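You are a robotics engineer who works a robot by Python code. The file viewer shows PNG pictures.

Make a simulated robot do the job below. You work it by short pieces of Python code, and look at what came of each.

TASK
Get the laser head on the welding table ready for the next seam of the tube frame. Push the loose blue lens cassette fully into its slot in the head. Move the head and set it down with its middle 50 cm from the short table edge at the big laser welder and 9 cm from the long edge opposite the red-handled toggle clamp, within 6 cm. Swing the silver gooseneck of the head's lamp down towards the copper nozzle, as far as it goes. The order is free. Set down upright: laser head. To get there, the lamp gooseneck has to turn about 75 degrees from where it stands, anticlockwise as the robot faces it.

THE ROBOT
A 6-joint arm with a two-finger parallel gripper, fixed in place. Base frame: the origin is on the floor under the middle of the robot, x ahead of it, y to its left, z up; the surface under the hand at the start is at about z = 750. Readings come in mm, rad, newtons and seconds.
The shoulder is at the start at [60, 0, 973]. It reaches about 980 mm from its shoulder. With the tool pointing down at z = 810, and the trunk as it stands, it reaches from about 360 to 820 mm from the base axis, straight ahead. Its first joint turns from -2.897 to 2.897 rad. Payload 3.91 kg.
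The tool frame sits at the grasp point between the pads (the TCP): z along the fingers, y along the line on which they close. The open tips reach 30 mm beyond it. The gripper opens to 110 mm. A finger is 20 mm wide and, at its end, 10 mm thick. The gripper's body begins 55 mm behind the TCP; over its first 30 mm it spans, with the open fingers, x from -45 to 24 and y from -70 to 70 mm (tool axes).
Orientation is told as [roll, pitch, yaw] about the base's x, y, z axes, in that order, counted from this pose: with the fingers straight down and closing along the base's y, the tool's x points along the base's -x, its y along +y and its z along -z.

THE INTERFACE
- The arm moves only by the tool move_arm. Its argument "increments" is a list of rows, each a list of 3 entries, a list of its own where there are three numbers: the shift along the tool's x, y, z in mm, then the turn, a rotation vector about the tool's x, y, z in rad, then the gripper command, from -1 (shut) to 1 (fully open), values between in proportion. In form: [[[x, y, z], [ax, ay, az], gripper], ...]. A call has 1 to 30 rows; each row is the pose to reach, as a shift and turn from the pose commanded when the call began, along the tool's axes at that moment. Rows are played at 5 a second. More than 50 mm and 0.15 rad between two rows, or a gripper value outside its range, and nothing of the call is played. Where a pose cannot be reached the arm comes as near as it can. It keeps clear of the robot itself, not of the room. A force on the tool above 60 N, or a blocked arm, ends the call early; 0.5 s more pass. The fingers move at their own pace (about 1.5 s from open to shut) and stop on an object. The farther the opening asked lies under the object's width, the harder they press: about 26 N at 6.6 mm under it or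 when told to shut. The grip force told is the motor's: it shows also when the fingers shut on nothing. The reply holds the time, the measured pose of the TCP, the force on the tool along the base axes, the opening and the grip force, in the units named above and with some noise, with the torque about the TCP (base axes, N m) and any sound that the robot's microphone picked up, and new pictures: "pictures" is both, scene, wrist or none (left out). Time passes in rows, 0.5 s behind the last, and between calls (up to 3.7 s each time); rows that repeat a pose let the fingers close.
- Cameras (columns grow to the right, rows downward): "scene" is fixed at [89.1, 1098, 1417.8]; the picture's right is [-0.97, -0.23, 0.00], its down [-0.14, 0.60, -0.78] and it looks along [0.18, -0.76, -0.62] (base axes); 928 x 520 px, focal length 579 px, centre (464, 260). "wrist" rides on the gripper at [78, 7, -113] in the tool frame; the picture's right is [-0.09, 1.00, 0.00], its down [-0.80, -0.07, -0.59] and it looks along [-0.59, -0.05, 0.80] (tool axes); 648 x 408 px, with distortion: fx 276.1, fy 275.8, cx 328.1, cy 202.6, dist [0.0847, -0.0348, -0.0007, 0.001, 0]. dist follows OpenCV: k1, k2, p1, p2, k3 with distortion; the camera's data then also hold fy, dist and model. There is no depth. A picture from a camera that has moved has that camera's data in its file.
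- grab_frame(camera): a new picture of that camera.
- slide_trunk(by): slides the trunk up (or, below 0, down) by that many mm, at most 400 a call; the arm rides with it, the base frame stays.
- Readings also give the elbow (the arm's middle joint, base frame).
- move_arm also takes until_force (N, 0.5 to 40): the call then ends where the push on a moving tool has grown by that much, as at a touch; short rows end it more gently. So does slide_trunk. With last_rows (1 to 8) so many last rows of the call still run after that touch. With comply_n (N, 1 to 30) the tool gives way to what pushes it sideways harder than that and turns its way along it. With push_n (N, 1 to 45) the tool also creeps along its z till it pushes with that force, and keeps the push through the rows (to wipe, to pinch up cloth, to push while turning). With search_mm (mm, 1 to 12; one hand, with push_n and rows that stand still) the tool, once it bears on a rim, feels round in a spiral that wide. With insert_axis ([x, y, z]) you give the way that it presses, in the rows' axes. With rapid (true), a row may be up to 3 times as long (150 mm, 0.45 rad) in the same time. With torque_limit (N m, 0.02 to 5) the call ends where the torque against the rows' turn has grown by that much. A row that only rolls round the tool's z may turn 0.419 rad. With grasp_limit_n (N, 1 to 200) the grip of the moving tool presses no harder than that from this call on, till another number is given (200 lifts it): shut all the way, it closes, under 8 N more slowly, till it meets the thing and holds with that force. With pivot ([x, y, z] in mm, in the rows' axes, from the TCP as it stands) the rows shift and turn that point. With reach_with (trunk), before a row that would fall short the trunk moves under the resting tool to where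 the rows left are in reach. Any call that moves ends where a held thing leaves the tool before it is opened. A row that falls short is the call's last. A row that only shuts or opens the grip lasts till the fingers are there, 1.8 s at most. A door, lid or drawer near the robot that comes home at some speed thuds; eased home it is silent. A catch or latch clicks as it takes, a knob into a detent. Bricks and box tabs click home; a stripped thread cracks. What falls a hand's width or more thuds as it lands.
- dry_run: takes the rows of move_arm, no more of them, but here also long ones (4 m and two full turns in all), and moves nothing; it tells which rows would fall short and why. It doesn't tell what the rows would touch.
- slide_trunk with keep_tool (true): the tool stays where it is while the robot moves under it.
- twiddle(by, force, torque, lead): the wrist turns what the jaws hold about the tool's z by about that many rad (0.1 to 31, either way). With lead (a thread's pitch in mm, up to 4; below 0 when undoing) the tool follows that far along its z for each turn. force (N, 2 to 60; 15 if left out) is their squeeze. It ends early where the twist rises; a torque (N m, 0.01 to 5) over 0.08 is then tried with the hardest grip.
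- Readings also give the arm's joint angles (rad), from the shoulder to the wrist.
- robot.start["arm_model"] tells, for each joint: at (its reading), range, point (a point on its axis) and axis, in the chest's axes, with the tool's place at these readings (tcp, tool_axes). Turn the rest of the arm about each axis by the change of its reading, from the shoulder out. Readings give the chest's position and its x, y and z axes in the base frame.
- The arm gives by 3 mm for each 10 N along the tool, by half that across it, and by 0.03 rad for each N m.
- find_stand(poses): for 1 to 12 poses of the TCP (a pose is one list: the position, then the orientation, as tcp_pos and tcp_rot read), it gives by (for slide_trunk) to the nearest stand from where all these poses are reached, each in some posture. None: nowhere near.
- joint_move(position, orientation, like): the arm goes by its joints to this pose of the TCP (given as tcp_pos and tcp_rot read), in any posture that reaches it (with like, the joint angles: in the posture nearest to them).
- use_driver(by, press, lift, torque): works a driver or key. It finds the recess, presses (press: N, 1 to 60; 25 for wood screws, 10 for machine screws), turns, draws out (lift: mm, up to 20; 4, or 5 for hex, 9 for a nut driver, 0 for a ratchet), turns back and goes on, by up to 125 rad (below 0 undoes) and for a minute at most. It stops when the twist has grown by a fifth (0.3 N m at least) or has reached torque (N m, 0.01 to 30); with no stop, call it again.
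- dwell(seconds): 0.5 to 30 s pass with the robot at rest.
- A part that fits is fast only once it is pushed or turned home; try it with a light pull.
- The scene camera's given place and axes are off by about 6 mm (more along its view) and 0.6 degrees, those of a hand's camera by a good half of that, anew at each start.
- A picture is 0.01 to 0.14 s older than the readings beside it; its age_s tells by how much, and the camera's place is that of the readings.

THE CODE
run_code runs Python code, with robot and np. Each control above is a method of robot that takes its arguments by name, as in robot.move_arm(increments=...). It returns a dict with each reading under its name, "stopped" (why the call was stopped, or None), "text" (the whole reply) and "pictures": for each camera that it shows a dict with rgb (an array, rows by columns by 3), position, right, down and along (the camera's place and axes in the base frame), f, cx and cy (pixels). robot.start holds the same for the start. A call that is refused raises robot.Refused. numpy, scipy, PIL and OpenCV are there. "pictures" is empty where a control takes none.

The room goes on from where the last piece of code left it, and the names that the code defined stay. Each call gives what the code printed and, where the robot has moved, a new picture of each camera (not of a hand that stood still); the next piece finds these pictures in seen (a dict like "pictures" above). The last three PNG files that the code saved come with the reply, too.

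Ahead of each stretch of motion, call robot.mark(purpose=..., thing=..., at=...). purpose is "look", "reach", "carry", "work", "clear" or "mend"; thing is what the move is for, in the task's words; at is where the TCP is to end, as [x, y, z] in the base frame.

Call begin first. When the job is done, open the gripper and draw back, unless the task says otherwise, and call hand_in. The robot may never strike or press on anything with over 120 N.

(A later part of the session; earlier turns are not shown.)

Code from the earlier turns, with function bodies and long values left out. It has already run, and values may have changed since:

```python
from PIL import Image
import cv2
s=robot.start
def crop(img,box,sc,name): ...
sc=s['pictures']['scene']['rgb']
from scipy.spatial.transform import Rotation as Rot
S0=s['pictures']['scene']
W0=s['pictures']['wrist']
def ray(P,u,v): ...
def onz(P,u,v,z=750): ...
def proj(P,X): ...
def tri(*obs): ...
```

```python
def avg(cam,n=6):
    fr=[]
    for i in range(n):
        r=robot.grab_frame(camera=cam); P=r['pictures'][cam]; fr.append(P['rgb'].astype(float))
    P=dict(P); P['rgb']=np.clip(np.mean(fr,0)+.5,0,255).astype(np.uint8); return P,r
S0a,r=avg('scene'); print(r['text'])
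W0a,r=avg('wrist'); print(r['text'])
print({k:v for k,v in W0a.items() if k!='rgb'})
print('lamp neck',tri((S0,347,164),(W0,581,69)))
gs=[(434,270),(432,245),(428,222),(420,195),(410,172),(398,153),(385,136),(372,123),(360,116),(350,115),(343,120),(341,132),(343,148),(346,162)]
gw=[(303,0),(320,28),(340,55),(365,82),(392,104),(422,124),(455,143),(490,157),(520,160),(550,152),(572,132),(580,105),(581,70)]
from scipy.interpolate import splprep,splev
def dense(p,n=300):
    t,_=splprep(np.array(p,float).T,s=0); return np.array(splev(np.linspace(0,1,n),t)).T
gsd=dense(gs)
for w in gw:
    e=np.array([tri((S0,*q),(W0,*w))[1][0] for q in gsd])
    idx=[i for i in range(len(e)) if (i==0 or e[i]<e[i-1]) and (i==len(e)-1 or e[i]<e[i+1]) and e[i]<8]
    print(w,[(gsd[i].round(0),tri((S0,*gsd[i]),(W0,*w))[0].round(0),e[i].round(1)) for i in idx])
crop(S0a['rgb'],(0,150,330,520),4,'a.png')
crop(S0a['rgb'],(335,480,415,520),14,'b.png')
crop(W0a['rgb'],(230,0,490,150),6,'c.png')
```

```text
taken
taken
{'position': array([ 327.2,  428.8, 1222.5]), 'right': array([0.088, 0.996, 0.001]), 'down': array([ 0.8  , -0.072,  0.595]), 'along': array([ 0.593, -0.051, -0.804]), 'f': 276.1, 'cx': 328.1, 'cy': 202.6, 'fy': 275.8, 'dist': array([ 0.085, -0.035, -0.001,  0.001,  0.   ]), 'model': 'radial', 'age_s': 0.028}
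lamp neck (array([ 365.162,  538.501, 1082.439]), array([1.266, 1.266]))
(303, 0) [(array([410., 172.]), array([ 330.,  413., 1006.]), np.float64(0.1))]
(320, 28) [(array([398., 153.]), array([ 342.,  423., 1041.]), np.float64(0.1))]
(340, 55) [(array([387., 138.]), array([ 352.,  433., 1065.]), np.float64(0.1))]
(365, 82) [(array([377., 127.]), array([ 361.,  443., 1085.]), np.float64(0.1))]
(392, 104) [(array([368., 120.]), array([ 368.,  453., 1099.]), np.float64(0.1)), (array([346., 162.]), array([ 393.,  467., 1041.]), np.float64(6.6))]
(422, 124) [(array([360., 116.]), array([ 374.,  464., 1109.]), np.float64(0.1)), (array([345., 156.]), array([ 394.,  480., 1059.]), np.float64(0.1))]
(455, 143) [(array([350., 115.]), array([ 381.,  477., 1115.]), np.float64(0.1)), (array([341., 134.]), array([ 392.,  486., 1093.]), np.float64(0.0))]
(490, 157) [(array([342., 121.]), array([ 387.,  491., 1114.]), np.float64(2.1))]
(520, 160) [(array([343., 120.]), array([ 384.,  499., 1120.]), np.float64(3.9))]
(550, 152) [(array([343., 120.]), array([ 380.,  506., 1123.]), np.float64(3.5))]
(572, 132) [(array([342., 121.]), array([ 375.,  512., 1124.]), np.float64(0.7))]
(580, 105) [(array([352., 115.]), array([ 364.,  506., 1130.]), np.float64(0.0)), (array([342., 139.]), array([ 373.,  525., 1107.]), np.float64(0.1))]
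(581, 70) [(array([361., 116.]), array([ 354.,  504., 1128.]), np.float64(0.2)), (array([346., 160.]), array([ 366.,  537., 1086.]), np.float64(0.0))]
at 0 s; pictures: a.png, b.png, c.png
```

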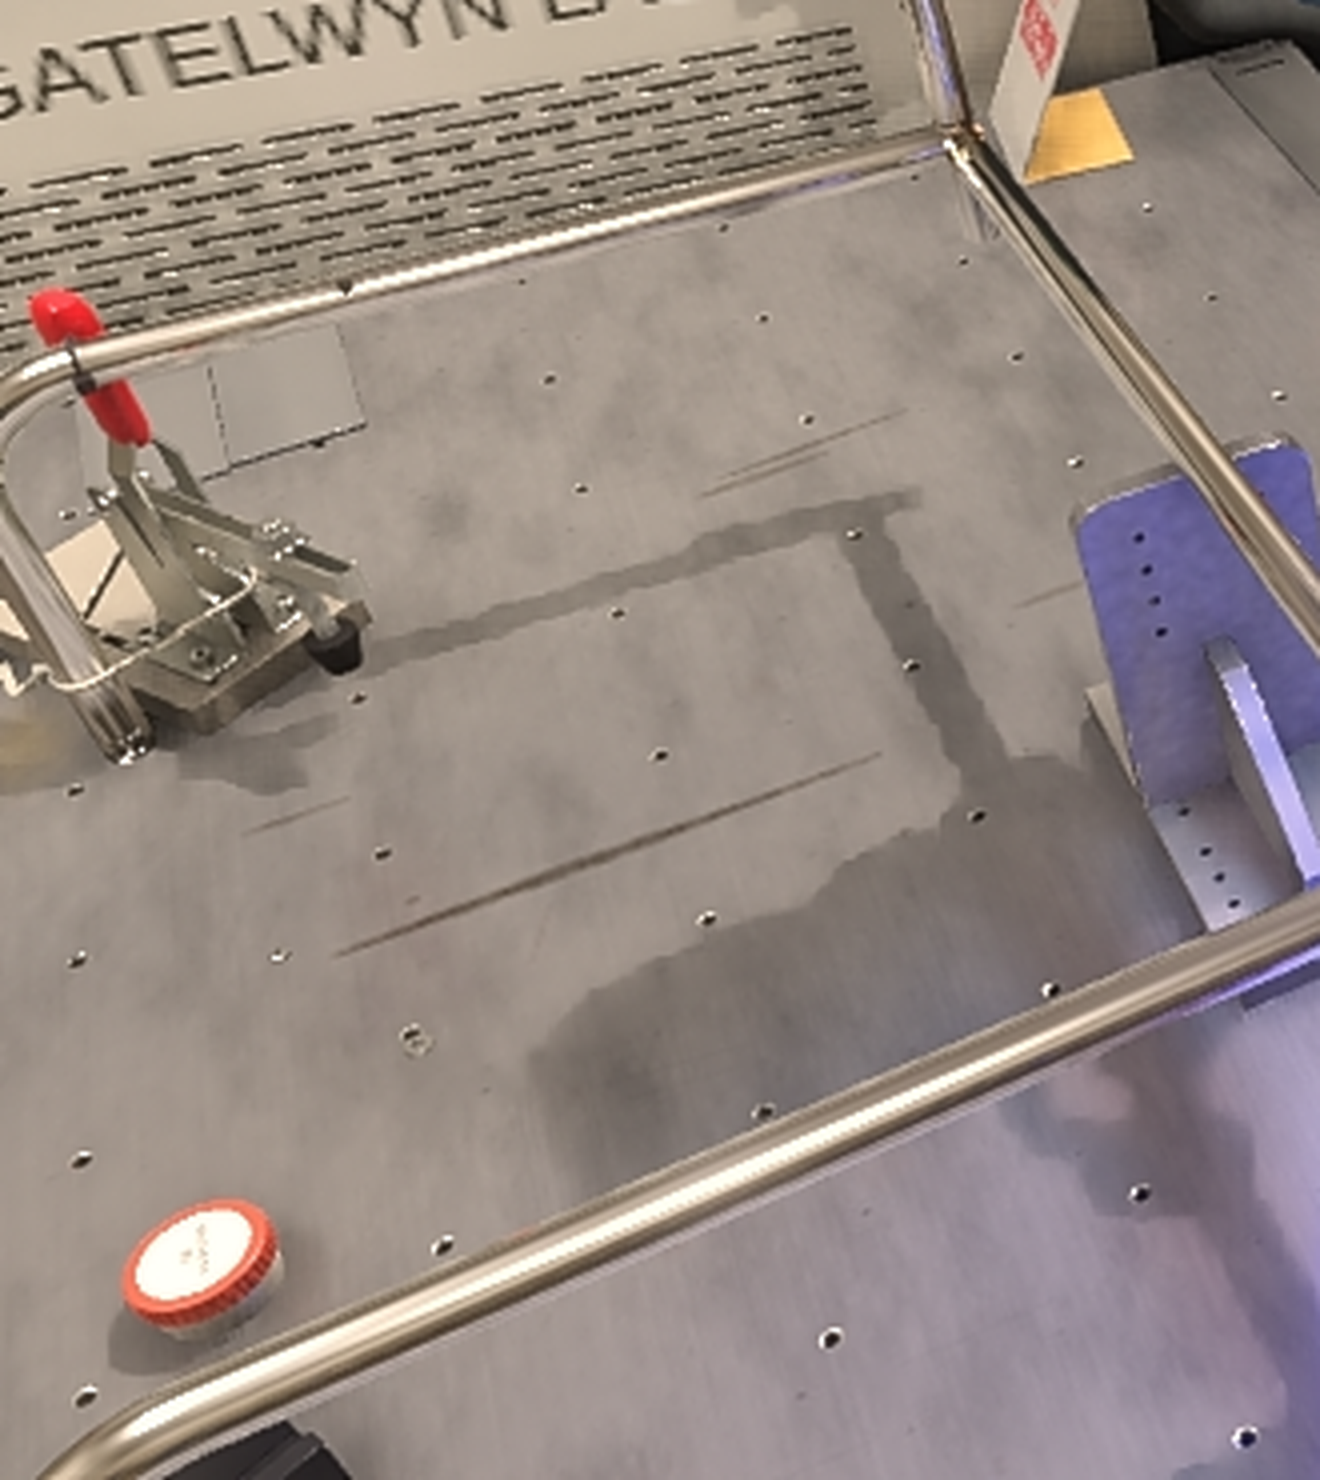

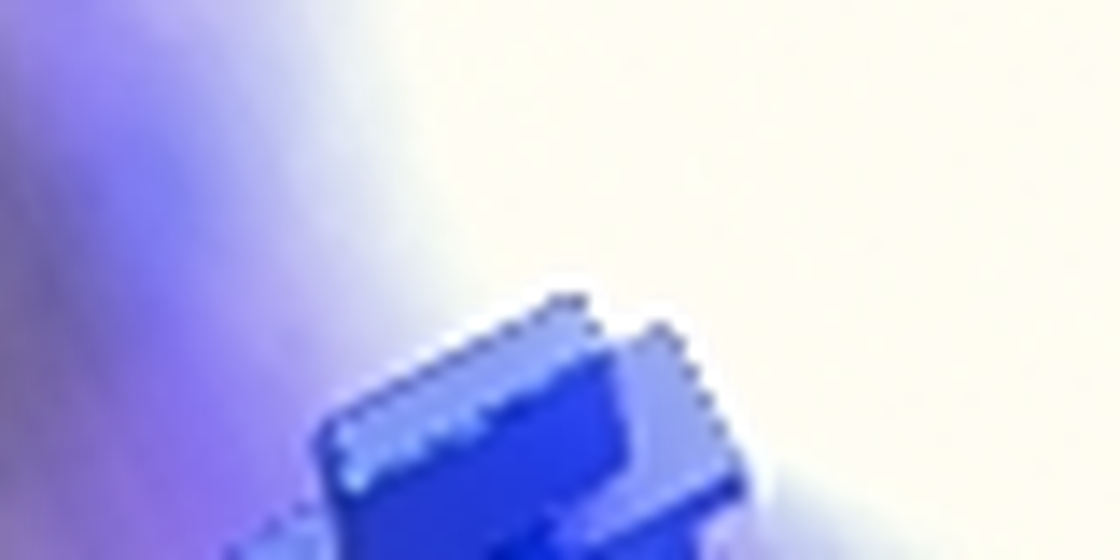

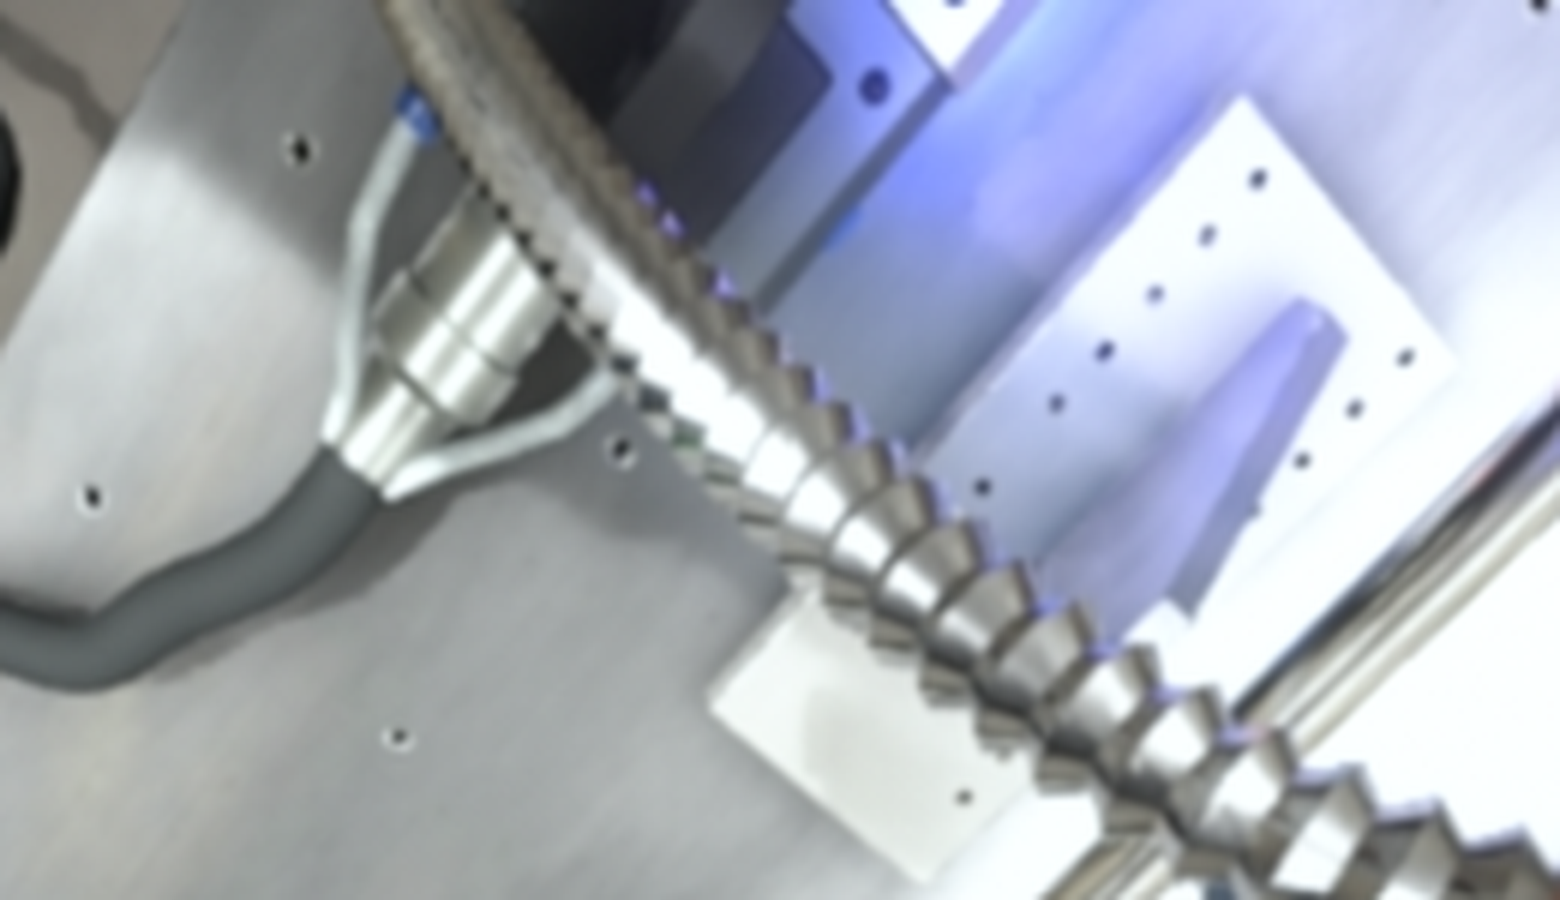

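```python
from scipy.optimize import least_squares
from scipy import ndimage as ndi
def corr(P,d):
    R=np.c_[P['right'],P['down'],P['along']]; U,_,Vt=np.linalg.svd(R); R=U@Vt
    Q=dict(P); Q['position']=np.array(P['position'])+R@d[:3]
    R2=R@Rot.from_rotvec(d[3:6]).as_matrix()
    Q['right'],Q['down'],Q['along']=R2.T; return Q
def gridpt(g,i,j):
    th=g[2]; A=np.array([-np.sin(th),np.cos(th),0]); B=np.array([np.cos(th),np.sin(th),0])
    return np.array([g[0],g[1],g[3]])+g[4]*(i*A+j*B)
def refine(img,u,v,r=3):
    g=ndi.gaussian_filter(img.astype(float).mean(2),0.7)
    u0,v0=int(round(u)),int(round(v))
    if u0<r+4 or v0<r+4 or u0>img.shape[1]-r-5 or v0>img.shape[0]-r-5: return None
    w=g[v0-r:v0+r+1,u0-r:u0+r+1]; k=np.unravel_index(w.argmin(),w.shape); v1,u1=v0-r+k[0],u0-r+k[1]
    g0=img.astype(float).mean(2)
    w=g0[v1-3:v1+4,u1-3:u1+4]; bg=np.median(g0[max(v1-6,0):v1+7,max(u1-6,0):u1+7]); d=np.clip(bg-w-0.25*(bg-w.min()),0,None)
    if d.sum()==0: return None
    yy,xx=np.mgrid[-3:4,-3:4]
    return u1+(d*xx).sum()/d.sum(), v1+(d*yy).sum()/d.sum(), bg-w.min()
g0=np.array([428.5,428.8,np.pi/4,750,100.])
def idx(X,g):
    th=g[2]; A=np.array([-np.sin(th),np.cos(th)]); B=np.array([np.cos(th),np.sin(th)])
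    d=X[:2]-g[:2]; return int(round(d@A/100)),int(round(d@B/100))
hs=[(556,457),(493,494),(512,405),(452.5,436),(386,471),(311,509),(417.5,387),(354.5,416),(285,448),(208,484),(367.5,233),(320,249),(340,276.5),(303,224),(287,202),(254,239),(241,215),(269,265.5),(202,255),(191,229.5),(137,245),(145,272),(154,303),(213,283.5),(228,316),(165,339),(95.5,363.5),(89.5,324.5),(177,379.5),(244,354),(262.5,397),(19,347.5),(19.5,390),(20.5,440),(21.5,499),(111,461.5)]
hw=[(280,25),(245.5,82.5),(217,129),(193,166.5),(333.5,75),(296.5,123),(266,162),(339,156.5),(307,190),(280,218),(409,209.5),(556.5,97),(628.5,41.5),(256.5,243)]
OBS=[] # (cam, P, i, j, u, v)
for uv in hs:
    q=refine(S0a['rgb'],*uv,r=2); OBS.append(('s',S0a,*idx(onz(S0a,*uv),g0),q[0],q[1]))
for uv in hw:
    q=refine(W0a['rgb'],*uv,r=2); OBS.append(('w',W0a,*idx(onz(W0a,*uv),g0),q[0],q[1]))
TIES=[]  # lists of (cam,P,u,v)
def res(p):
    g=p[:5]; D={'s':p[5:11],'w':p[11:17]}; out=[]; cache={}
    def C(c,P):
        if id(P) not in cache: cache[id(P)]=corr(P,D[c])
        return cache[id(P)]
    for c,P,i,j,u,v in OBS:
        out+=list((proj(C(c,P),gridpt(g,i,j))[0]-[u,v])/0.5)
    for t in TIES:
        X,_=tri(*[(C(c,P),u,v) for c,P,u,v in t])
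        for c,P,u,v in t: out+=list((proj(C(c,P),X)[0]-[u,v])/0.7)
    out+=list(D['s'][:3]/[4,4,7])+list(D['s'][3:]/0.007)+list(D['w'][:3]/2.5)+list(D['w'][3:]/0.004)+[(g[3]-750)/3,(g[4]-100)/0.3]
    return np.array(out)
cal=np.r_[g0,np.zeros(12)]
def fit():
    global cal
    o=least_squares(res,cal,loss='soft_l1',x_scale=np.r_[1,1,.01,1,1,1,1,1,.01,.01,.01,1,1,1,.01,.01,.01]); cal=o.x
    print(cal[:5],cal[5:11]*[1,1,1,57.3,57.3,57.3],cal[11:]*[1,1,1,57.3,57.3,57.3],'rms px',np.sqrt(np.mean(o.fun[:2*len(OBS)]**2))*.5); return o
o=fit(); print(o.fun[:2*len(OBS)].reshape(-1,2).T*.5)
CS=lambda P:corr(P,cal[5:11]); CW=lambda P:corr(P,cal[11:17])
A=np.array([-1,1,0])/2**.5; B=np.array([1,1,0])/2**.5; Z=np.array([0,0,1.])
ab=lambda X:np.array([np.dot(X,A),np.dot(X,B),X[2]]); xy=lambda a,b,z:a*A+b*B+z*Z
Sc=CS(S0a); Wc=CW(W0a)
for uv in [(599,471),(560,428),(480,338),(375,218),(345,183),(322,160),(290,166),(275,172),(530,518)]:
    print(uv,ab(onz(Sc,*uv)))
for uv in [(262,0),(215,88),(172,160),(132,230),(520,230),(600,185)]:
    print(uv,ab(onz(Wc,*uv)))
for w in gw:
    e=np.array([tri((Sc,*q),(Wc,*w))[1][0] for q in gsd])
    ii=[i for i in range(len(e)) if (i==0 or e[i]<e[i-1]) and (i==len(e)-1 or e[i]<e[i+1]) and e[i]<8]
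    print(w,[(gsd[i].round(0),ab(tri((Sc,*gsd[i]),(Wc,*w))[0]).round(0),tri((Sc,*gsd[i]),(Wc,*w))[0].round(0),e[i].round(1)) for i in ii])
print('screw',tri((Sc,390.3,301.8),(Wc,375.4,14)),ab(tri((Sc,390.3,301.8),(Wc,375.4,14))[0]))
```

```text
[427.47  426.296   0.789 747.431  99.926] [-1.99  -2.58  -1.744  0.497  0.09  -0.22 ] [ 0.119 -0.291 -0.973 -0.056 -0.181 -0.252] rms px 0.15797354642999042
[[ 0.154  0.227  0.056  0.04   0.101 -0.238  0.124 -0.004 -0.181  0.013 -0.164  0.122 -0.035 -0.064  0.221  0.034 -0.147 -0.262 -0.255  0.026 -0.023  0.04
   0.095  0.019 -0.055 -0.236  0.125 -0.015 -0.152 -0.027 -0.292  0.022  0.369 -0.014  0.12   0.035  0.089  0.036  0.03  -0.001  0.07  -0.041 -0.077 -0.058
  -0.088  0.269 -0.059 -0.079 -0.087  0.059]
 [ 0.032  0.043  0.056  0.027  0.174 -0.214  0.017 -0.05   0.073 -0.047 -0.013 -0.189 -0.265  0.026 -0.12  -0.04   0.126 -0.007  0.144  0.106  0.088 -0.022
   0.068 -0.003 -0.109  0.2   -0.086 -0.05   0.069  0.097  0.1    0.15  -0.166 -0.026 -0.113 -0.116 -0.675 -0.136 -0.061  0.101 -0.02   0.108  0.194  0.565
   0.311  0.201 -0.214 -0.281  0.1   -0.061]]
(599, 471) [444.8   469.445 750.   ]
(560, 428) [367.149 470.537 750.   ]
(480, 338) [165.214 471.159 750.   ]
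(375, 218) [-240.11   469.451  750.   ]
(345, 183) [-406.45   467.533  750.   ]
(322, 160) [-537.883  472.864  750.   ]
(290, 166) [-548.728  548.679  750.   ]
(275, 172) [-538.651  587.964  750.   ]
(530, 518) [448.856 582.845 750.   ]
(262, 0) [  5.723 471.021 750.   ]
(215, 88) [-139.3    472.463  750.   ]
(172, 160) [-310.72   470.122  750.   ]
(132, 230) [-539.561  472.605  750.   ]
(520, 230) [  18.819 1132.255  750.   ]
(600, 185) [ 174.503 1133.518  750.   ]
(303, 0) [(array([411., 174.]), array([  59.,  525., 1014.]), array([ 330.,  413., 1014.]), np.float64(0.1))]
(320, 28) [(array([399., 155.]), array([  58.,  540., 1047.]), array([ 341.,  423., 1047.]), np.float64(0.1))]
(340, 55) [(array([390., 142.]), array([  58.,  553., 1071.]), array([ 351.,  432., 1071.]), np.float64(0.0))]
(365, 82) [(array([380., 130.]), array([  59.,  566., 1091.]), array([ 359.,  442., 1091.]), np.float64(0.1))]
(392, 104) [(array([372., 123.]), array([  61.,  577., 1105.]), array([ 365.,  452., 1105.]), np.float64(0.2))]
(422, 124) [(array([364., 118.]), array([  65.,  589., 1116.]), array([ 370.,  462., 1116.]), np.float64(0.0)), (array([346., 162.]), array([  60.,  618., 1059.]), array([ 394.,  479., 1059.]), np.float64(0.5))]
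(455, 143) [(array([356., 115.]), array([  68.,  600., 1123.]), array([ 376.,  473., 1123.]), np.float64(0.2)), (array([342., 143.]), array([  67.,  622., 1090.]), array([ 392.,  487., 1090.]), np.float64(0.0))]
(490, 157) [(array([348., 116.]), array([  73.,  613., 1127.]), array([ 381.,  485., 1127.]), np.float64(0.0)), (array([341., 128.]), array([  73.,  623., 1114.]), array([ 389.,  493., 1114.]), np.float64(0.0))]
(520, 160) [(array([343., 120.]), array([  80.,  622., 1126.]), array([ 383.,  496., 1126.]), np.float64(0.5))]
(550, 152) [(array([343., 120.]), array([  88.,  624., 1130.]), array([ 380.,  503., 1130.]), np.float64(0.1))]
(572, 132) [(array([351., 115.]), array([  94.,  616., 1137.]), array([ 369.,  502., 1137.]), np.float64(0.0)), (array([341., 133.]), array([  98.,  632., 1119.]), array([ 378.,  516., 1119.]), np.float64(0.0))]
(580, 105) [(array([358., 115.]), array([  99.,  609., 1136.]), array([ 361.,  501., 1136.]), np.float64(0.0)), (array([343., 148.]), array([ 108.,  636., 1105.]), array([ 373.,  526., 1105.]), np.float64(0.1))]
(581, 70) [(array([365., 118.]), array([ 104.,  602., 1133.]), array([ 352.,  500., 1133.]), np.float64(0.2)), (array([346., 162.]), array([ 119.,  636., 1091.]), array([ 366.,  534., 1091.]), np.float64(2.1))]
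screw (array([352.192, 480.168, 825.677]), array([0.212, 0.212])) [ 90.492 588.567 825.677]
at 0 s; pictures: none, as the robot has not moved
```

```python
f=lambda u,v,z:ab(onz(Sc,u,v,z)).round(1)
c2=lambda x,y:(350+x/10-.5,215+y/10-.5)
c3=lambda x,y:(400+x/9-.5,310+y/9-.5)
for n,p in dict(s1=(290,710),s2=(405,870),s3=(668,578),s4=(458,937),s5=(608,1148),s6=(1012,995),corner=(1092,1018),btn=(625,1040),cone=(800,745)).items(): print(n,f(*c2(*p),825))
for z in (810,815,820):
    print(z,[f(*c3(*p),z) for p in [(262,292),(450,218),(478,257),(292,332),(335,475),(615,355),(180,250),(440,145)]])
print('tip',[f(*c3(938,1180),z) for z in (780,786,792)])
print('body bottom',f(*c3(65,555),748),'blk',f(*c3(325,730),760))
print('cass',[[f(335+x/14-.5,480+y/14-.5,z) for x,y in [(322,425),(580,292),(612,350),(350,495)]] for z in (800,810,820)])
# tube frame: long rail seen in both
rs=dense([(243,190),(270,226),(300,267),(330,309),(362,353)])
for w in [(315,243),(350,210),(400,163),(450,114),(490,73),(530,36)]:
    e=np.array([tri((Sc,*q),(Wc,*w))[1][0] for q in rs]); i=e.argmin(); print(w,rs[i],ab(tri((Sc,*rs[i]),(Wc,*w))[0]),e[i])
print('post top',[f(362,282,z) for z in (930,950,970,990)],'post bottom',[f(377,391,z) for z in (750,800,830,860)])
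print('bracket',[ab(onz(Wc,u,v,758)) for u,v in [(437,15),(472,61),(348,118),(384,147)]])
print('goose base',[f(434,272,z) for z in (850,860,870,880)])
print('disc top',[f(401,249,z) for z in (880,890,900)])
print('lamp end',[f(363,218,z) for z in (1030,1040,1050,1060)])
```

```text
s1 [ 45.3 587.2 825. ]
s2 [ 89.  588.2 825. ]
s3 [ 47.  520.4 825. ]
s4 [106.9 588.  825. ]
s5 [158.9 589.4 825. ]
s6 [161.5 522.9 825. ]
corner [172.  515.2 825. ]
btn [140.  576.8 825. ]
cone [ 94.8 522.2 825. ]
810 [array([181.9, 572.4, 810. ]), array([183.3, 537.9, 810. ]), array([193.3, 538.6, 810. ]), array([192.2, 572.5, 810. ]), array([222.3, 581.6, 810. ]), array([223.4, 531. , 810. ]), array([166.7, 579.2, 810. ]), array([167.7, 530.7, 810. ])]
815 [array([186.3, 574.6, 815. ]), array([187.6, 540.4, 815. ]), array([197.6, 541. , 815. ]), array([196.4, 574.7, 815. ]), array([226.3, 583.8, 815. ]), array([227.4, 533.5, 815. ]), array([171.2, 581.3, 815. ]), array([172.2, 533.3, 815. ])]
820 [array([190.6, 576.8, 820. ]), array([191.9, 542.9, 820. ]), array([201.8, 543.5, 820. ]), array([200.7, 576.9, 820. ]), array([230.3, 585.9, 820. ]), array([231.4, 536.1, 820. ]), array([175.6, 583.5, 820. ]), array([176.6, 535.8, 820. ])]
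tip [array([359.9, 561.2, 780. ]), array([363.2, 563.8, 786. ]), array([366.5, 566.5, 792. ])]
body bottom [164.5 603.  748. ] blk [228.6 588.5 760. ]
cass [[array([359.7, 761.6, 800. ]), array([360.1, 739.2, 800. ]), array([366. , 739.1, 800. ]), array([366.3, 762.1, 800. ])], [array([365.4, 762.9, 810. ]), array([365.8, 740.9, 810. ]), array([371.6, 740.8, 810. ]), array([371.8, 763.3, 810. ])], [array([371. , 764.2, 820. ]), array([371.5, 742.5, 820. ]), array([377.2, 742.4, 820. ]), array([377.4, 764.6, 820. ])]]
(315, 243) [247.071 195.384] [-175.064  714.064  916.577] 0.17562544456872647
(350, 210) [263.687 217.516] [-91.331 710.29  918.841] 0.11815112663149267
(400, 163) [285.352 246.828] [  2.748 706.193 920.146] 0.031122118232928212
(450, 114) [305.147 274.163] [ 76.151 702.54  918.651] 0.006887977154209269
(490, 73) [320.049 295.04 ] [124.79  699.694 915.847] 0.12516758013468632
(530, 36) [331.806 311.527] [163.94  698.513 916.834] 0.14056489757320728
post top [array([145.1, 647.4, 930. ]), array([168.2, 655.3, 950. ]), array([191.3, 663.2, 970. ]), array([214.4, 671.1, 990. ])] post bottom [array([177.3, 658.1, 750. ]), array([217.2, 671.7, 800. ]), array([241.1, 679.9, 830. ]), array([265. , 688.1, 860. ])]
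bracket [array([145.337, 663.417, 758.   ]), array([144.039, 749.353, 758.   ]), array([-34.185, 665.455, 758.   ]), array([-31.445, 751.346, 758.   ])]
goose base [array([ 88.7, 509.9, 850. ]), array([ 99.6, 515.7, 860. ]), array([110.5, 521.5, 870. ]), array([121.4, 527.3, 880. ])]
disc top [array([ 45. , 543.4, 880. ]), array([ 57.3, 548.9, 890. ]), array([ 69.6, 554.4, 900. ])]
lamp end [array([ 149.8,  636.9, 1030. ]), array([ 164.2,  642.1, 1040. ]), array([ 178.6,  647.4, 1050. ]), array([ 192.9,  652.6, 1060. ])]
at 0 s; pictures: none, as the robot has not moved
```

```python
print('cross rail',[f(u,v,918) for u,v in [(362,366),(300,392),(200,434),(100,478),(40,503)]])
print('post top',[f(362,282,z) for z in (1010,1030,1040)], 'post at rail',f(372,362,918), 'far post',f(240,187,918),[f(226,133,z) for z in (1020,1030,1040)])
am=s['arm_model']; q_at=np.array(am['at']); PT=np.array(am['point']); AX=np.array(am['axis']); RG=np.array(am['range'])
R0=np.diag([-1.,1,-1]); chest=np.array([0,0,973.])
def fk(q,ch=None):
    ch=chest if ch is None else ch
    R=np.eye(3); t=np.zeros(3); pts=[]
    for i in range(7):
        pts.append(R@PT[i]+t+ch)
        if i==2: continue
        Ri=Rot.from_rotvec(AX[i]/np.linalg.norm(AX[i])*(q[i]-q_at[i])).as_matrix()
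        t=t+R@(PT[i]-Ri@PT[i]); R=R@Ri
    return R@np.array(am['tcp'])+t+ch,R@R0,np.array(pts)
JI=[0,1,3,4,5,6]
def ik(p,R,q0,ch=None):
    def r(x):
        q=np.zeros(7); q[JI]=x; P,RR,_=fk(q,ch); return np.r_[P-p,300*Rot.from_matrix(RR@R.T).as_rotvec()]
    o=least_squares(r,np.clip(np.array(q0)[JI],RG[JI,0]+1e-4,RG[JI,1]-1e-4),bounds=(RG[JI,0],RG[JI,1])); q=np.zeros(7); q[JI]=o.x; return q,np.linalg.norm(o.fun)
def ori(yaw=45,tilt=0,side=0):
    # tilt>0: fingers point away from robot (+b at yaw 45); side: turn about the horizontal forward axis
    return (Rot.from_euler('z',yaw,degrees=True)*Rot.from_euler('x',side,degrees=True)*Rot.from_euler('y',-tilt,degrees=True)).as_matrix()@R0
def rpy2R(r): return Rot.from_euler('xyz',r).as_matrix()@R0
def R2rpy(R): return Rot.from_matrix(R@R0.T).as_euler('xyz')
def seg(p,q,r,n=None):
    p=np.array(p,float);q=np.array(q,float); n=n or int(np.linalg.norm(q-p)/8)+2
    return [np.r_[xy(*(p+(q-p)*t)),r] for t in np.linspace(0,1,n)]
def poly(ps,r): return sum([seg(ps[i],ps[i+1],r) for i in range(len(ps)-1)],[])
OB={'goose':np.array(poly([(95,520,830),(90,512,860),(72,508,940),(59,525,1014),(58,553,1071),(65,589,1116),(73,613,1127),(98,632,1119),(119,636,1091)],7)),
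    'lamp':np.array(seg((130,637,1078),(160,641,1045),22)),
    'frame':np.array(seg((268,690,860),(268,690,1040),12)+seg((268,692,918),(-200,715,918),11)+seg((268,690,918),(290,1100,918),11)+seg((-200,715,860),(-200,715,1040),12))}
def boxd(X,lo,hi):
    d=np.maximum(np.array(lo)-X,X-np.array(hi)); return np.linalg.norm(np.clip(d,0,None),axis=1)+np.minimum(d.max(1),0)
def capd(X,p,q,r):
    t=np.clip((X-p)@(q-p)/((q-p)@(q-p)),0,1); return np.linalg.norm(X-p-t[:,None]*(q-p),axis=1)-r
def clear(p,R,w,q,obs=None):
    pts=fk(q)[2]; out={}
    for n,O in (obs or OB).items():
        X=(O[:,:3]-p)@R; Xa=X.copy(); Xa[:,1]=abs(Xa[:,1])
        d={'tip':boxd(Xa,(-10,w/2,0),(10,w/2+10,30)),'fing':boxd(Xa,(-12,w/2,-55),(12,w/2+16,0)),'body':boxd(X,(-45,-70,-115),(26,70,-55)),
           'flange':capd(X,np.array([0,0,-140.]),np.array([0,0,-160.]),45),'wrist':np.linalg.norm(X-[0,0,-204],axis=1)-62,'cam':np.linalg.norm(X-[86,7,-124],axis=1)-28,
           'fore':capd(O[:,:3],pts[4],pts[5],55),'fore0':capd(O[:,:3],pts[3],pts[4],65)}
        k=min(d,key=lambda k:(d[k]-O[:,3]).min()); out[n]=(k,int((d[k]-O[:,3]).min()))
    return out
from scipy.interpolate import PchipInterpolator,CubicSpline
cmd={'p':np.array(s['tcp_pos'],float),'R':R0.copy(),'w':110.}; last=s
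def plan(wps,v=150,wv=0.55,start=None,ease=True):
    st=start or (cmd['p'],cmd['R'],cmd['w'])
    W=[st]+list(wps); P=np.array([w[0] for w in W],float); rv=np.array([Rot.from_matrix(st[1].T@w[1]).as_rotvec() for w in W]); G=np.array([w[2] for w in W],float)
    dt=np.maximum(np.maximum(np.linalg.norm(np.diff(P,axis=0),axis=1)/v,np.linalg.norm(np.diff(rv,axis=0),axis=1)/wv),1e-3); T=np.r_[0,np.cumsum(dt)]
    Pab=np.array([ab(p) for p in P])
    I=PchipInterpolator(T,np.c_[Pab,rv,G]); ta=min(0.5,T[-1]) if ease else 1e-6; tot=T[-1]+ta; n=max(int(np.ceil(tot*5)),1)
    tt=np.arange(1,n+1)/n*tot; ss=np.where(tt<ta,tt**2/2/ta,np.where(tt>tot-ta,T[-1]-(tot-tt)**2/2/ta,tt-ta/2))
    return [(xy(*y[:3]),st[1]@Rot.from_rotvec(y[3:6]).as_matrix(),y[6]) for y in I(ss)]
def rows(path): return [[(cmd['R'].T@(p-cmd['p'])).tolist(),Rot.from_matrix(cmd['R'].T@R).as_rotvec().tolist(),float(np.clip(w/55-1,-1,1))] for p,R,w in path]
def check(path,q=None,step=1,obs=None):
    q=np.array(last['joint angles']) if q is None else q
    for i,(p,R,w) in enumerate(path):
        q,e=ik(p,R,q)
        if i%step==0 or i==len(path)-1: print(i,ab(p).round(0),int(w),q[JI].round(2),'err%.0f'%e,clear(p,R,w,q,obs))
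    return q
def show(r):
    print('t',r['clock'],'stop',r['stopped'],'ab',ab(np.array(r['tcp_pos'])).round(1),'cmd',ab(cmd['p']).round(1),'rot',r['tcp_rot'],'F',ab(np.array(r['contact_force'])).round(1),'M',ab(np.array(r['moment'])).round(2),'w',r['width'],r['finger_force'],'chest',r['chest position'][2])
    for l in r['text'].split('\n'):
        if l.split(':')[0] not in ('clock','tcp_pos','tcp_rot','contact_force','moment','width','finger_force','joint angles','elbow','trunk travel left (down, up)','chest position','chest axes'): print('   ',l)
def go(path,**kw):
    global last,chest
    r=robot.move_arm(increments=rows(path),**kw); last=r; chest=np.array([0,0,r['chest position'][2]])
    if r['stopped']: cmd.update(p=np.array(r['tcp_pos'],float),R=rpy2R(r['tcp_rot']),w=path[-1][2])
    else: cmd.update(p=path[-1][0].copy(),R=path[-1][1].copy(),w=path[-1][2])
    show(r); return r
p1=plan([(xy(3,578,1165),ori(2),100),(xy(40,560,1205),ori(14),75),(xy(150,530,1195),ori(33,3),50),(xy(250,520,1110),ori(45,8),40),(xy(285,535,1020),ori(45,14),40)],v=130)
q=check(p1)
p2=plan([(xy(350,610,935),ori(45,28),40),(xy(370,700,868),ori(45,33),40)],start=p1[-1],v=110)
q=check(p2,q)
p3=plan([(xy(370,741,815),ori(45,33),40)],start=p2[-1],v=60)
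q=check(p3,q,2)
print(robot.dry_run(increments=rows(p1[::3]+p2[::2]+p3[-1:]))['text'])
```

```text
cross rail [array([269.3, 703.2, 918. ]), array([268.7, 776.2, 918. ]), array([267.9, 881. , 918. ]), array([269.5, 972.7, 918. ]), array([ 268.8, 1022. ,  918. ])]
post top [array([ 237.5,  679. , 1010. ]), array([ 260.6,  686.8, 1030. ]), array([ 272.1,  690.8, 1040. ])] post at rail [269.7 690.9 918. ] far post [-205.4  717.2  918. ] [array([-196.9,  717.6, 1020. ]), array([-174.2,  720.7, 1030. ]), array([-151.5,  723.8, 1040. ])]
0 [   9.  585. 1116.] 109 [-0.88  0.35  1.36 -0.    1.43  0.88] err0 {'goose': ('fing', 5), 'lamp': ('tip', 47), 'frame': ('tip', 168)}
1 [   5.  583. 1131.] 107 [-0.87  0.35  1.33 -0.    1.47  0.87] err0 {'goose': ('fing', 8), 'lamp': ('tip', 55), 'frame': ('tip', 183)}
2 [   3.  580. 1153.] 103 [-0.87  0.34  1.28 -0.    1.52  0.85] err0 {'goose': ('tip', 11), 'lamp': ('tip', 68), 'frame': ('tip', 206)}
3 [   5.  575. 1175.] 96 [-0.87  0.33  1.23  0.    1.58  0.82] err0 {'goose': ('tip', 18), 'lamp': ('tip', 82), 'frame': ('tip', 230)}
4 [  22.  567. 1197.] 84 [-0.91  0.32  1.19  0.    1.63  0.75] err0 {'goose': ('tip', 35), 'lamp': ('tip', 94), 'frame': ('tip', 243)}
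5 [  43.  559. 1205.] 73 [-0.95  0.31  1.18 -0.    1.65  0.69] err0 {'goose': ('tip', 45), 'lamp': ('tip', 97), 'frame': ('tip', 240)}
6 [  65.  551. 1204.] 66 [-0.99  0.3   1.2  -0.    1.64  0.66] err0 {'goose': ('tip', 55), 'lamp': ('tip', 94), 'frame': ('tip', 230)}
7 [  89.  544. 1203.] 60 [-1.05  0.29  1.22 -0.01  1.62  0.63] err0 {'goose': ('tip', 66), 'lamp': ('tip', 95), 'frame': ('tip', 219)}
8 [ 115.  537. 1200.] 55 [-1.1   0.28  1.24 -0.02  1.6   0.61] err0 {'goose': ('tip', 69), 'lamp': ('tip', 100), 'frame': ('tip', 208)}
9 [ 140.  532. 1197.] 51 [-1.15  0.28  1.25 -0.03  1.58  0.6 ] err0 {'goose': ('tip', 76), 'lamp': ('tip', 107), 'frame': ('tip', 199)}
10 [ 161.  528. 1192.] 48 [-1.2   0.28  1.25 -0.03  1.55  0.59] err0 {'goose': ('tip', 87), 'lamp': ('tip', 110), 'frame': ('tip', 191)}
11 [ 183.  526. 1181.] 45 [-1.24  0.29  1.28 -0.04  1.51  0.58] err0 {'goose': ('tip', 99), 'lamp': ('tip', 106), 'frame': ('tip', 181)}
12 [ 204.  523. 1165.] 43 [-1.28  0.3   1.31 -0.05  1.46  0.57] err0 {'goose': ('tip', 114), 'lamp': ('tip', 103), 'frame': ('tip', 170)}
13 [ 223.  521. 1145.] 41 [-1.31  0.31  1.35 -0.06  1.4   0.57] err0 {'goose': ('body', 116), 'lamp': ('tip', 104), 'frame': ('tip', 160)}
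14 [ 240.  520. 1125.] 40 [-1.34  0.32  1.39 -0.07  1.33  0.58] err0 {'goose': ('body', 115), 'lamp': ('tip', 106), 'frame': ('tip', 153)}
15 [ 253.  520. 1105.] 40 [-1.37  0.33  1.42 -0.08  1.27  0.6 ] err0 {'goose': ('body', 115), 'lamp': ('tip', 105), 'frame': ('tip', 148)}
16 [ 264.  522. 1085.] 40 [-1.39  0.35  1.46 -0.1   1.2   0.63] err0 {'goose': ('body', 114), 'lamp': ('body', 101), 'frame': ('tip', 143)}
17 [ 274.  526. 1062.] 40 [-1.4   0.37  1.49 -0.12  1.12  0.66] err0 {'goose': ('body', 112), 'lamp': ('body', 94), 'frame': ('tip', 137)}
18 [ 281.  530. 1039.] 40 [-1.42  0.39  1.52 -0.15  1.05  0.69] err0 {'goose': ('body', 111), 'lamp': ('body', 86), 'frame': ('body', 130)}
19 [ 284.  534. 1025.] 40 [-1.42  0.41  1.54 -0.17  1.    0.71] err0 {'goose': ('body', 111), 'lamp': ('body', 81), 'frame': ('body', 122)}
20 [ 285.  535. 1020.] 40 [-1.42  0.41  1.55 -0.17  0.99  0.72] err0 {'goose': ('body', 112), 'lamp': ('body', 79), 'frame': ('body', 120)}
0 [ 288.  537. 1017.] 40 [-1.43  0.42  1.55 -0.18  0.98  0.73] err0 {'goose': ('body', 114), 'lamp': ('body', 79), 'frame': ('body', 118)}
1 [ 296.  543. 1009.] 40 [-1.44  0.44  1.55 -0.21  0.94  0.76] err0 {'goose': ('body', 119), 'lamp': ('body', 78), 'frame': ('body', 112)}
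2 [308. 553. 995.] 40 [-1.45  0.47  1.54 -0.26  0.89  0.81] err0 {'goose': ('body', 128), 'lamp': ('body', 79), 'frame': ('body', 102)}
3 [320. 565. 981.] 40 [-1.47  0.51  1.52 -0.32  0.84  0.86] err0 {'goose': ('body', 138), 'lamp': ('body', 83), 'frame': ('body', 91)}
4 [331. 577. 967.] 40 [-1.48  0.55  1.5  -0.37  0.79  0.91] err0 {'goose': ('body', 146), 'lamp': ('body', 88), 'frame': ('body', 81)}
5 [340. 591. 954.] 40 [-1.48  0.59  1.48 -0.42  0.76  0.96] err0 {'goose': ('body', 154), 'lamp': ('body', 95), 'frame': ('body', 70)}
6 [348. 604. 940.] 40 [-1.48  0.64  1.45 -0.46  0.73  0.99] err0 {'goose': ('body', 160), 'lamp': ('body', 101), 'frame': ('body', 59)}
7 [353. 619. 927.] 40 [-1.48  0.68  1.42 -0.49  0.71  1.02] err0 {'goose': ('body', 165), 'lamp': ('body', 105), 'frame': ('body', 48)}
8 [358. 634. 914.] 40 [-1.47  0.73  1.37 -0.52  0.69  1.04] err0 {'goose': ('body', 172), 'lamp': ('body', 109), 'frame': ('body', 36)}
9 [363. 651. 901.] 40 [-1.46  0.78  1.32 -0.55  0.68  1.05] err0 {'goose': ('body', 179), 'lamp': ('body', 113), 'frame': ('body', 26)}
10 [367. 668. 889.] 40 [-1.45  0.83  1.27 -0.56  0.67  1.05] err0 {'goose': ('fore', 180), 'lamp': ('body', 119), 'frame': ('body', 19)}
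11 [369. 685. 877.] 40 [-1.44  0.88  1.21 -0.56  0.67  1.04] err0 {'goose': ('fore', 173), 'lamp': ('body', 126), 'frame': ('body', 19)}
12 [370. 696. 870.] 40 [-1.44  0.91  1.16 -0.56  0.67  1.02] err0 {'goose': ('fore', 168), 'lamp': ('fore', 127), 'frame': ('body', 19)}
13 [370. 700. 868.] 40 [-1.43  0.92  1.15 -0.56  0.67  1.02] err0 {'goose': ('fore', 167), 'lamp': ('fore', 125), 'frame': ('body', 19)}
0 [370. 701. 866.] 40 [-1.43  0.93  1.15 -0.56  0.67  1.02] err0 {'goose': ('fore', 166), 'lamp': ('fore', 124), 'frame': ('body', 19)}
2 [370. 711. 854.] 40 [-1.42  0.96  1.11 -0.55  0.67  1.01] err0 {'goose': ('fore', 161), 'lamp': ('fore', 118), 'frame': ('body', 19)}
4 [370. 724. 837.] 40 [-1.41  1.02  1.05 -0.54  0.67  0.99] err0 {'goose': ('fore0', 153), 'lamp': ('fore', 110), 'frame': ('body', 19)}
6 [370. 736. 821.] 40 [-1.4   1.07  0.99 -0.53  0.67  0.97] err0 {'goose': ('fore0', 144), 'lamp': ('fore', 103), 'frame': ('body', 18)}
8 [370. 741. 815.] 40 [-1.4   1.09  0.96 -0.53  0.67  0.96] err0 {'goose': ('fore0', 141), 'lamp': ('fore', 101), 'frame': ('body', 18)}
every row is in reach
at 0 s; pictures: scene, wrist
```

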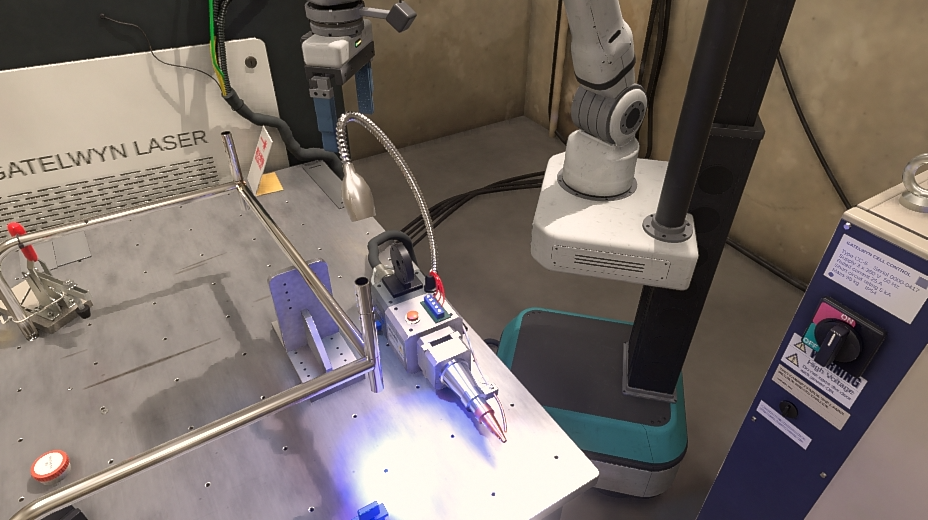

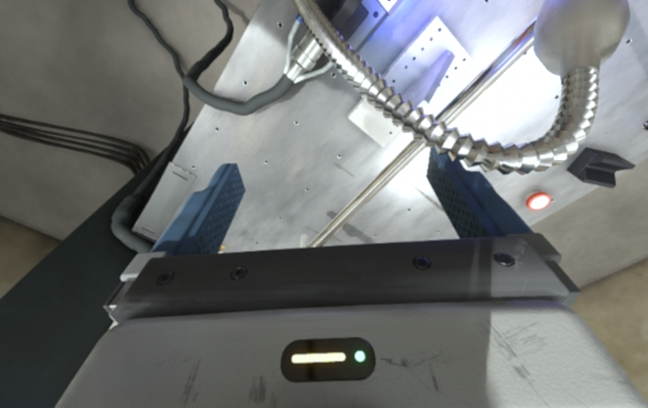

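```python
p1=plan([(xy(2,587,1165),ori(1),102),(xy(38,562,1205),ori(14),78),(xy(150,528,1192),ori(33,3),55),(xy(245,515,1105),ori(45,7),42),(xy(280,525,1010),ori(45,12),40)],v=140)
q=check(p1,step=2)
robot.mark(purpose='reach',thing='blue lens cassette',at=xy(370,741,815).tolist())
r=go(p1)
W1,_=avg('wrist'); S1,_=avg('scene')
crop(W1['rgb'],(0,0,648,270),2.8,'a.png')
```

```text
0 [   9.  585. 1116.] 109 [-0.88  0.35  1.36 -0.    1.43  0.88] err0 {'goose': ('fing', 6), 'lamp': ('tip', 47), 'frame': ('tip', 169)}
2 [   2.  587. 1156.] 104 [-0.87  0.36  1.24 -0.    1.54  0.86] err0 {'goose': ('tip', 15), 'lamp': ('tip', 69), 'frame': ('tip', 207)}
4 [  25.  570. 1200.] 84 [-0.91  0.33  1.16  0.    1.65  0.74] err0 {'goose': ('tip', 37), 'lamp': ('tip', 95), 'frame': ('tip', 242)}
6 [  70.  549. 1203.] 68 [-1.01  0.29  1.21 -0.    1.63  0.64] err0 {'goose': ('tip', 58), 'lamp': ('tip', 93), 'frame': ('tip', 226)}
8 [ 125.  533. 1197.] 58 [-1.12  0.27  1.26 -0.02  1.58  0.61] err0 {'goose': ('tip', 70), 'lamp': ('tip', 102), 'frame': ('tip', 202)}
10 [ 172.  524. 1183.] 51 [-1.22  0.28  1.29 -0.04  1.52  0.59] err0 {'goose': ('tip', 91), 'lamp': ('tip', 108), 'frame': ('tip', 185)}
12 [ 215.  518. 1147.] 45 [-1.3   0.29  1.36 -0.05  1.41  0.57] err0 {'goose': ('body', 113), 'lamp': ('tip', 104), 'frame': ('tip', 165)}
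14 [ 247.  515. 1102.] 41 [-1.36  0.32  1.45 -0.07  1.27  0.59] err0 {'goose': ('body', 112), 'lamp': ('body', 106), 'frame': ('tip', 152)}
16 [ 268.  518. 1055.] 40 [-1.4   0.36  1.52 -0.11  1.13  0.65] err0 {'goose': ('body', 110), 'lamp': ('body', 92), 'frame': ('body', 144)}
18 [ 279.  524. 1015.] 40 [-1.42  0.4   1.58 -0.14  1.    0.7 ] err0 {'goose': ('body', 113), 'lamp': ('body', 80), 'frame': ('body', 126)}
19 [ 280.  525. 1010.] 40 [-1.42  0.4   1.58 -0.15  0.99  0.7 ] err0 {'goose': ('body', 114), 'lamp': ('body', 79), 'frame': ('body', 124)}
t 4.5 stop None ab [ 280.4  526.4 1010. ] cmd [ 280.  525. 1010.] rot [0.002, -0.204, 0.786] F [-0.6 -0.5  0.1] M [-0.01  0.03 -0.03] w 41.8 0.1 chest 972.2
    joints allow a turn about the tool's z of: [2.269, -3.665]
at 4 s; pictures: scene, wrist, a.png
```

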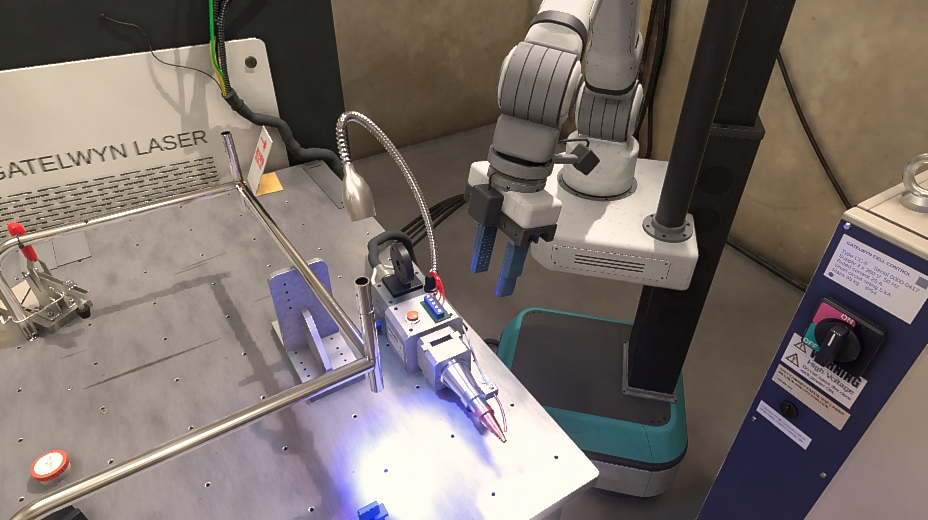

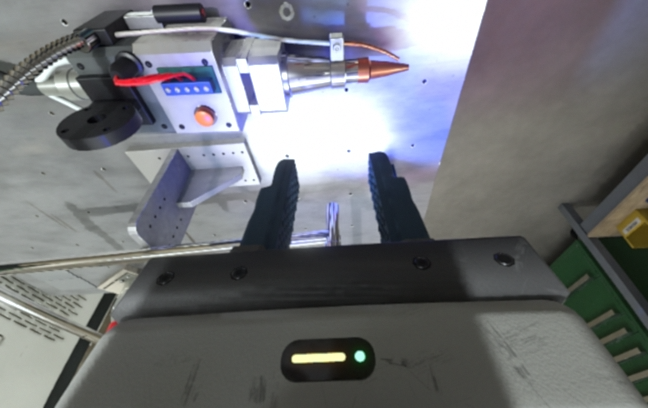

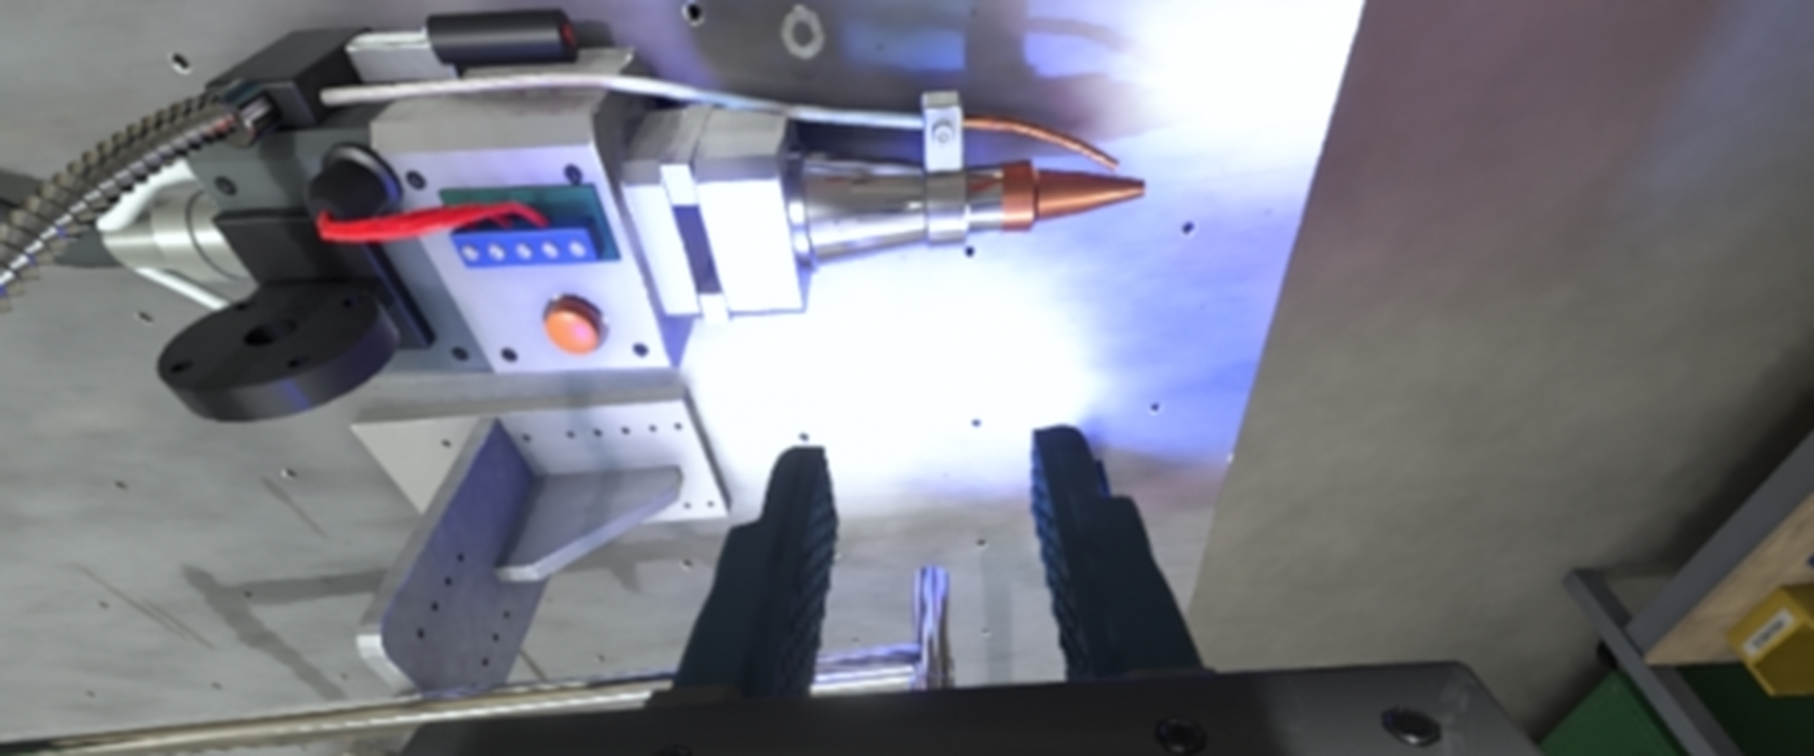

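```python
d1=lambda x,y:(x/2.8-.5,y/2.8-.5)
def addholes(P,uvs):
    Q=CW(P)
    for uv in uvs:
        q=refine(P['rgb'],*uv,r=2) or uv
        i,j=idx(onz(Q,*uv),cal[:5]); OBS.append(('w',P,i,j,q[0],q[1])); print(i,j,(proj(Q,gridpt(cal[:5],i,j))[0]-q[:2]).round(1),end='; ')
    print()
addholes(W1,[d1(*p) for p in [(181,62),(694,12),(969,251),(1188,228),(804,437),(976,423),(1155,407),(145,316),(289,473),(981,542),(687,564),(121,485),(104,604)]])
for ps,pw in [((405,870),(460,354)),((668,578),(226,185)),((458,937),(509,355)),((608,1148),(640,350)),((1012,995),(573,174)),((893,955),(578,248)),((783,812),(471,253)),((835,882),(524,251))]:
    TIES.append([('s',S0a,*c2(*ps)),('w',W1,*d1(*pw))])
TIES[0].append(('w',W0a,375.3,14))
o=fit(); Sc=CS(S0a); Wc=CW(W0a); W1c=CW(W1)
for t in TIES:
    X,e=tri(*[((CS if c=='s' else CW)(P),u,v) for c,P,u,v in t]); print(ab(X),e)
crop(W1['rgb'],(210,30,310,130),12,'a.png')
crop(W1['rgb'],(40,0,190,160),8,'b.png')
crop(S0a['rgb'],(415,320,475,365),20,'c.png')
```

```text
0 -1 [-1.2 -0.6]; 2 -1 [-2.1 -0.7]; 3 0 [-1.8 -0.6]; 4 0 [-2.3 -0.6]; 2 1 [-1.7 -2.9]; 3 1 [-1.5 -0.8]; 4 1 [-1.8 -0.6]; -1 0 [-0.9 -1. ]; -1 1 [-1.4 -1.1]; 3 2 [-1.4 -0.6]; 1 2 [-1.1 -0.5]; -2 1 [-0.4 -1.1]; -3 2 [-0.3 -1.3]; 
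[424.441 425.416   0.786 747.921  99.849] [-0.461 -2.726 -1.396  0.497  0.183 -0.139] [-1.963 -2.643 -2.084 -0.045 -0.151 -0.085] rms px 0.26326259882978315
[ 91.564 586.123 826.444] [0.079 0.297 0.272]
[ 50.511 518.654 826.905] [0.079 0.079]
[111.871 586.916 828.828] [0.003 0.003]
[163.847 588.609 829.167] [0.018 0.018]
[166.376 522.565 829.162] [0.195 0.195]
[163.574 540.586 843.32 ] [0.244 0.244]
[127.927 539.335 843.877] [0.133 0.133]
[145.405 540.144 843.509] [0.195 0.195]
at 4 s; pictures: a.png, b.png, c.png
```

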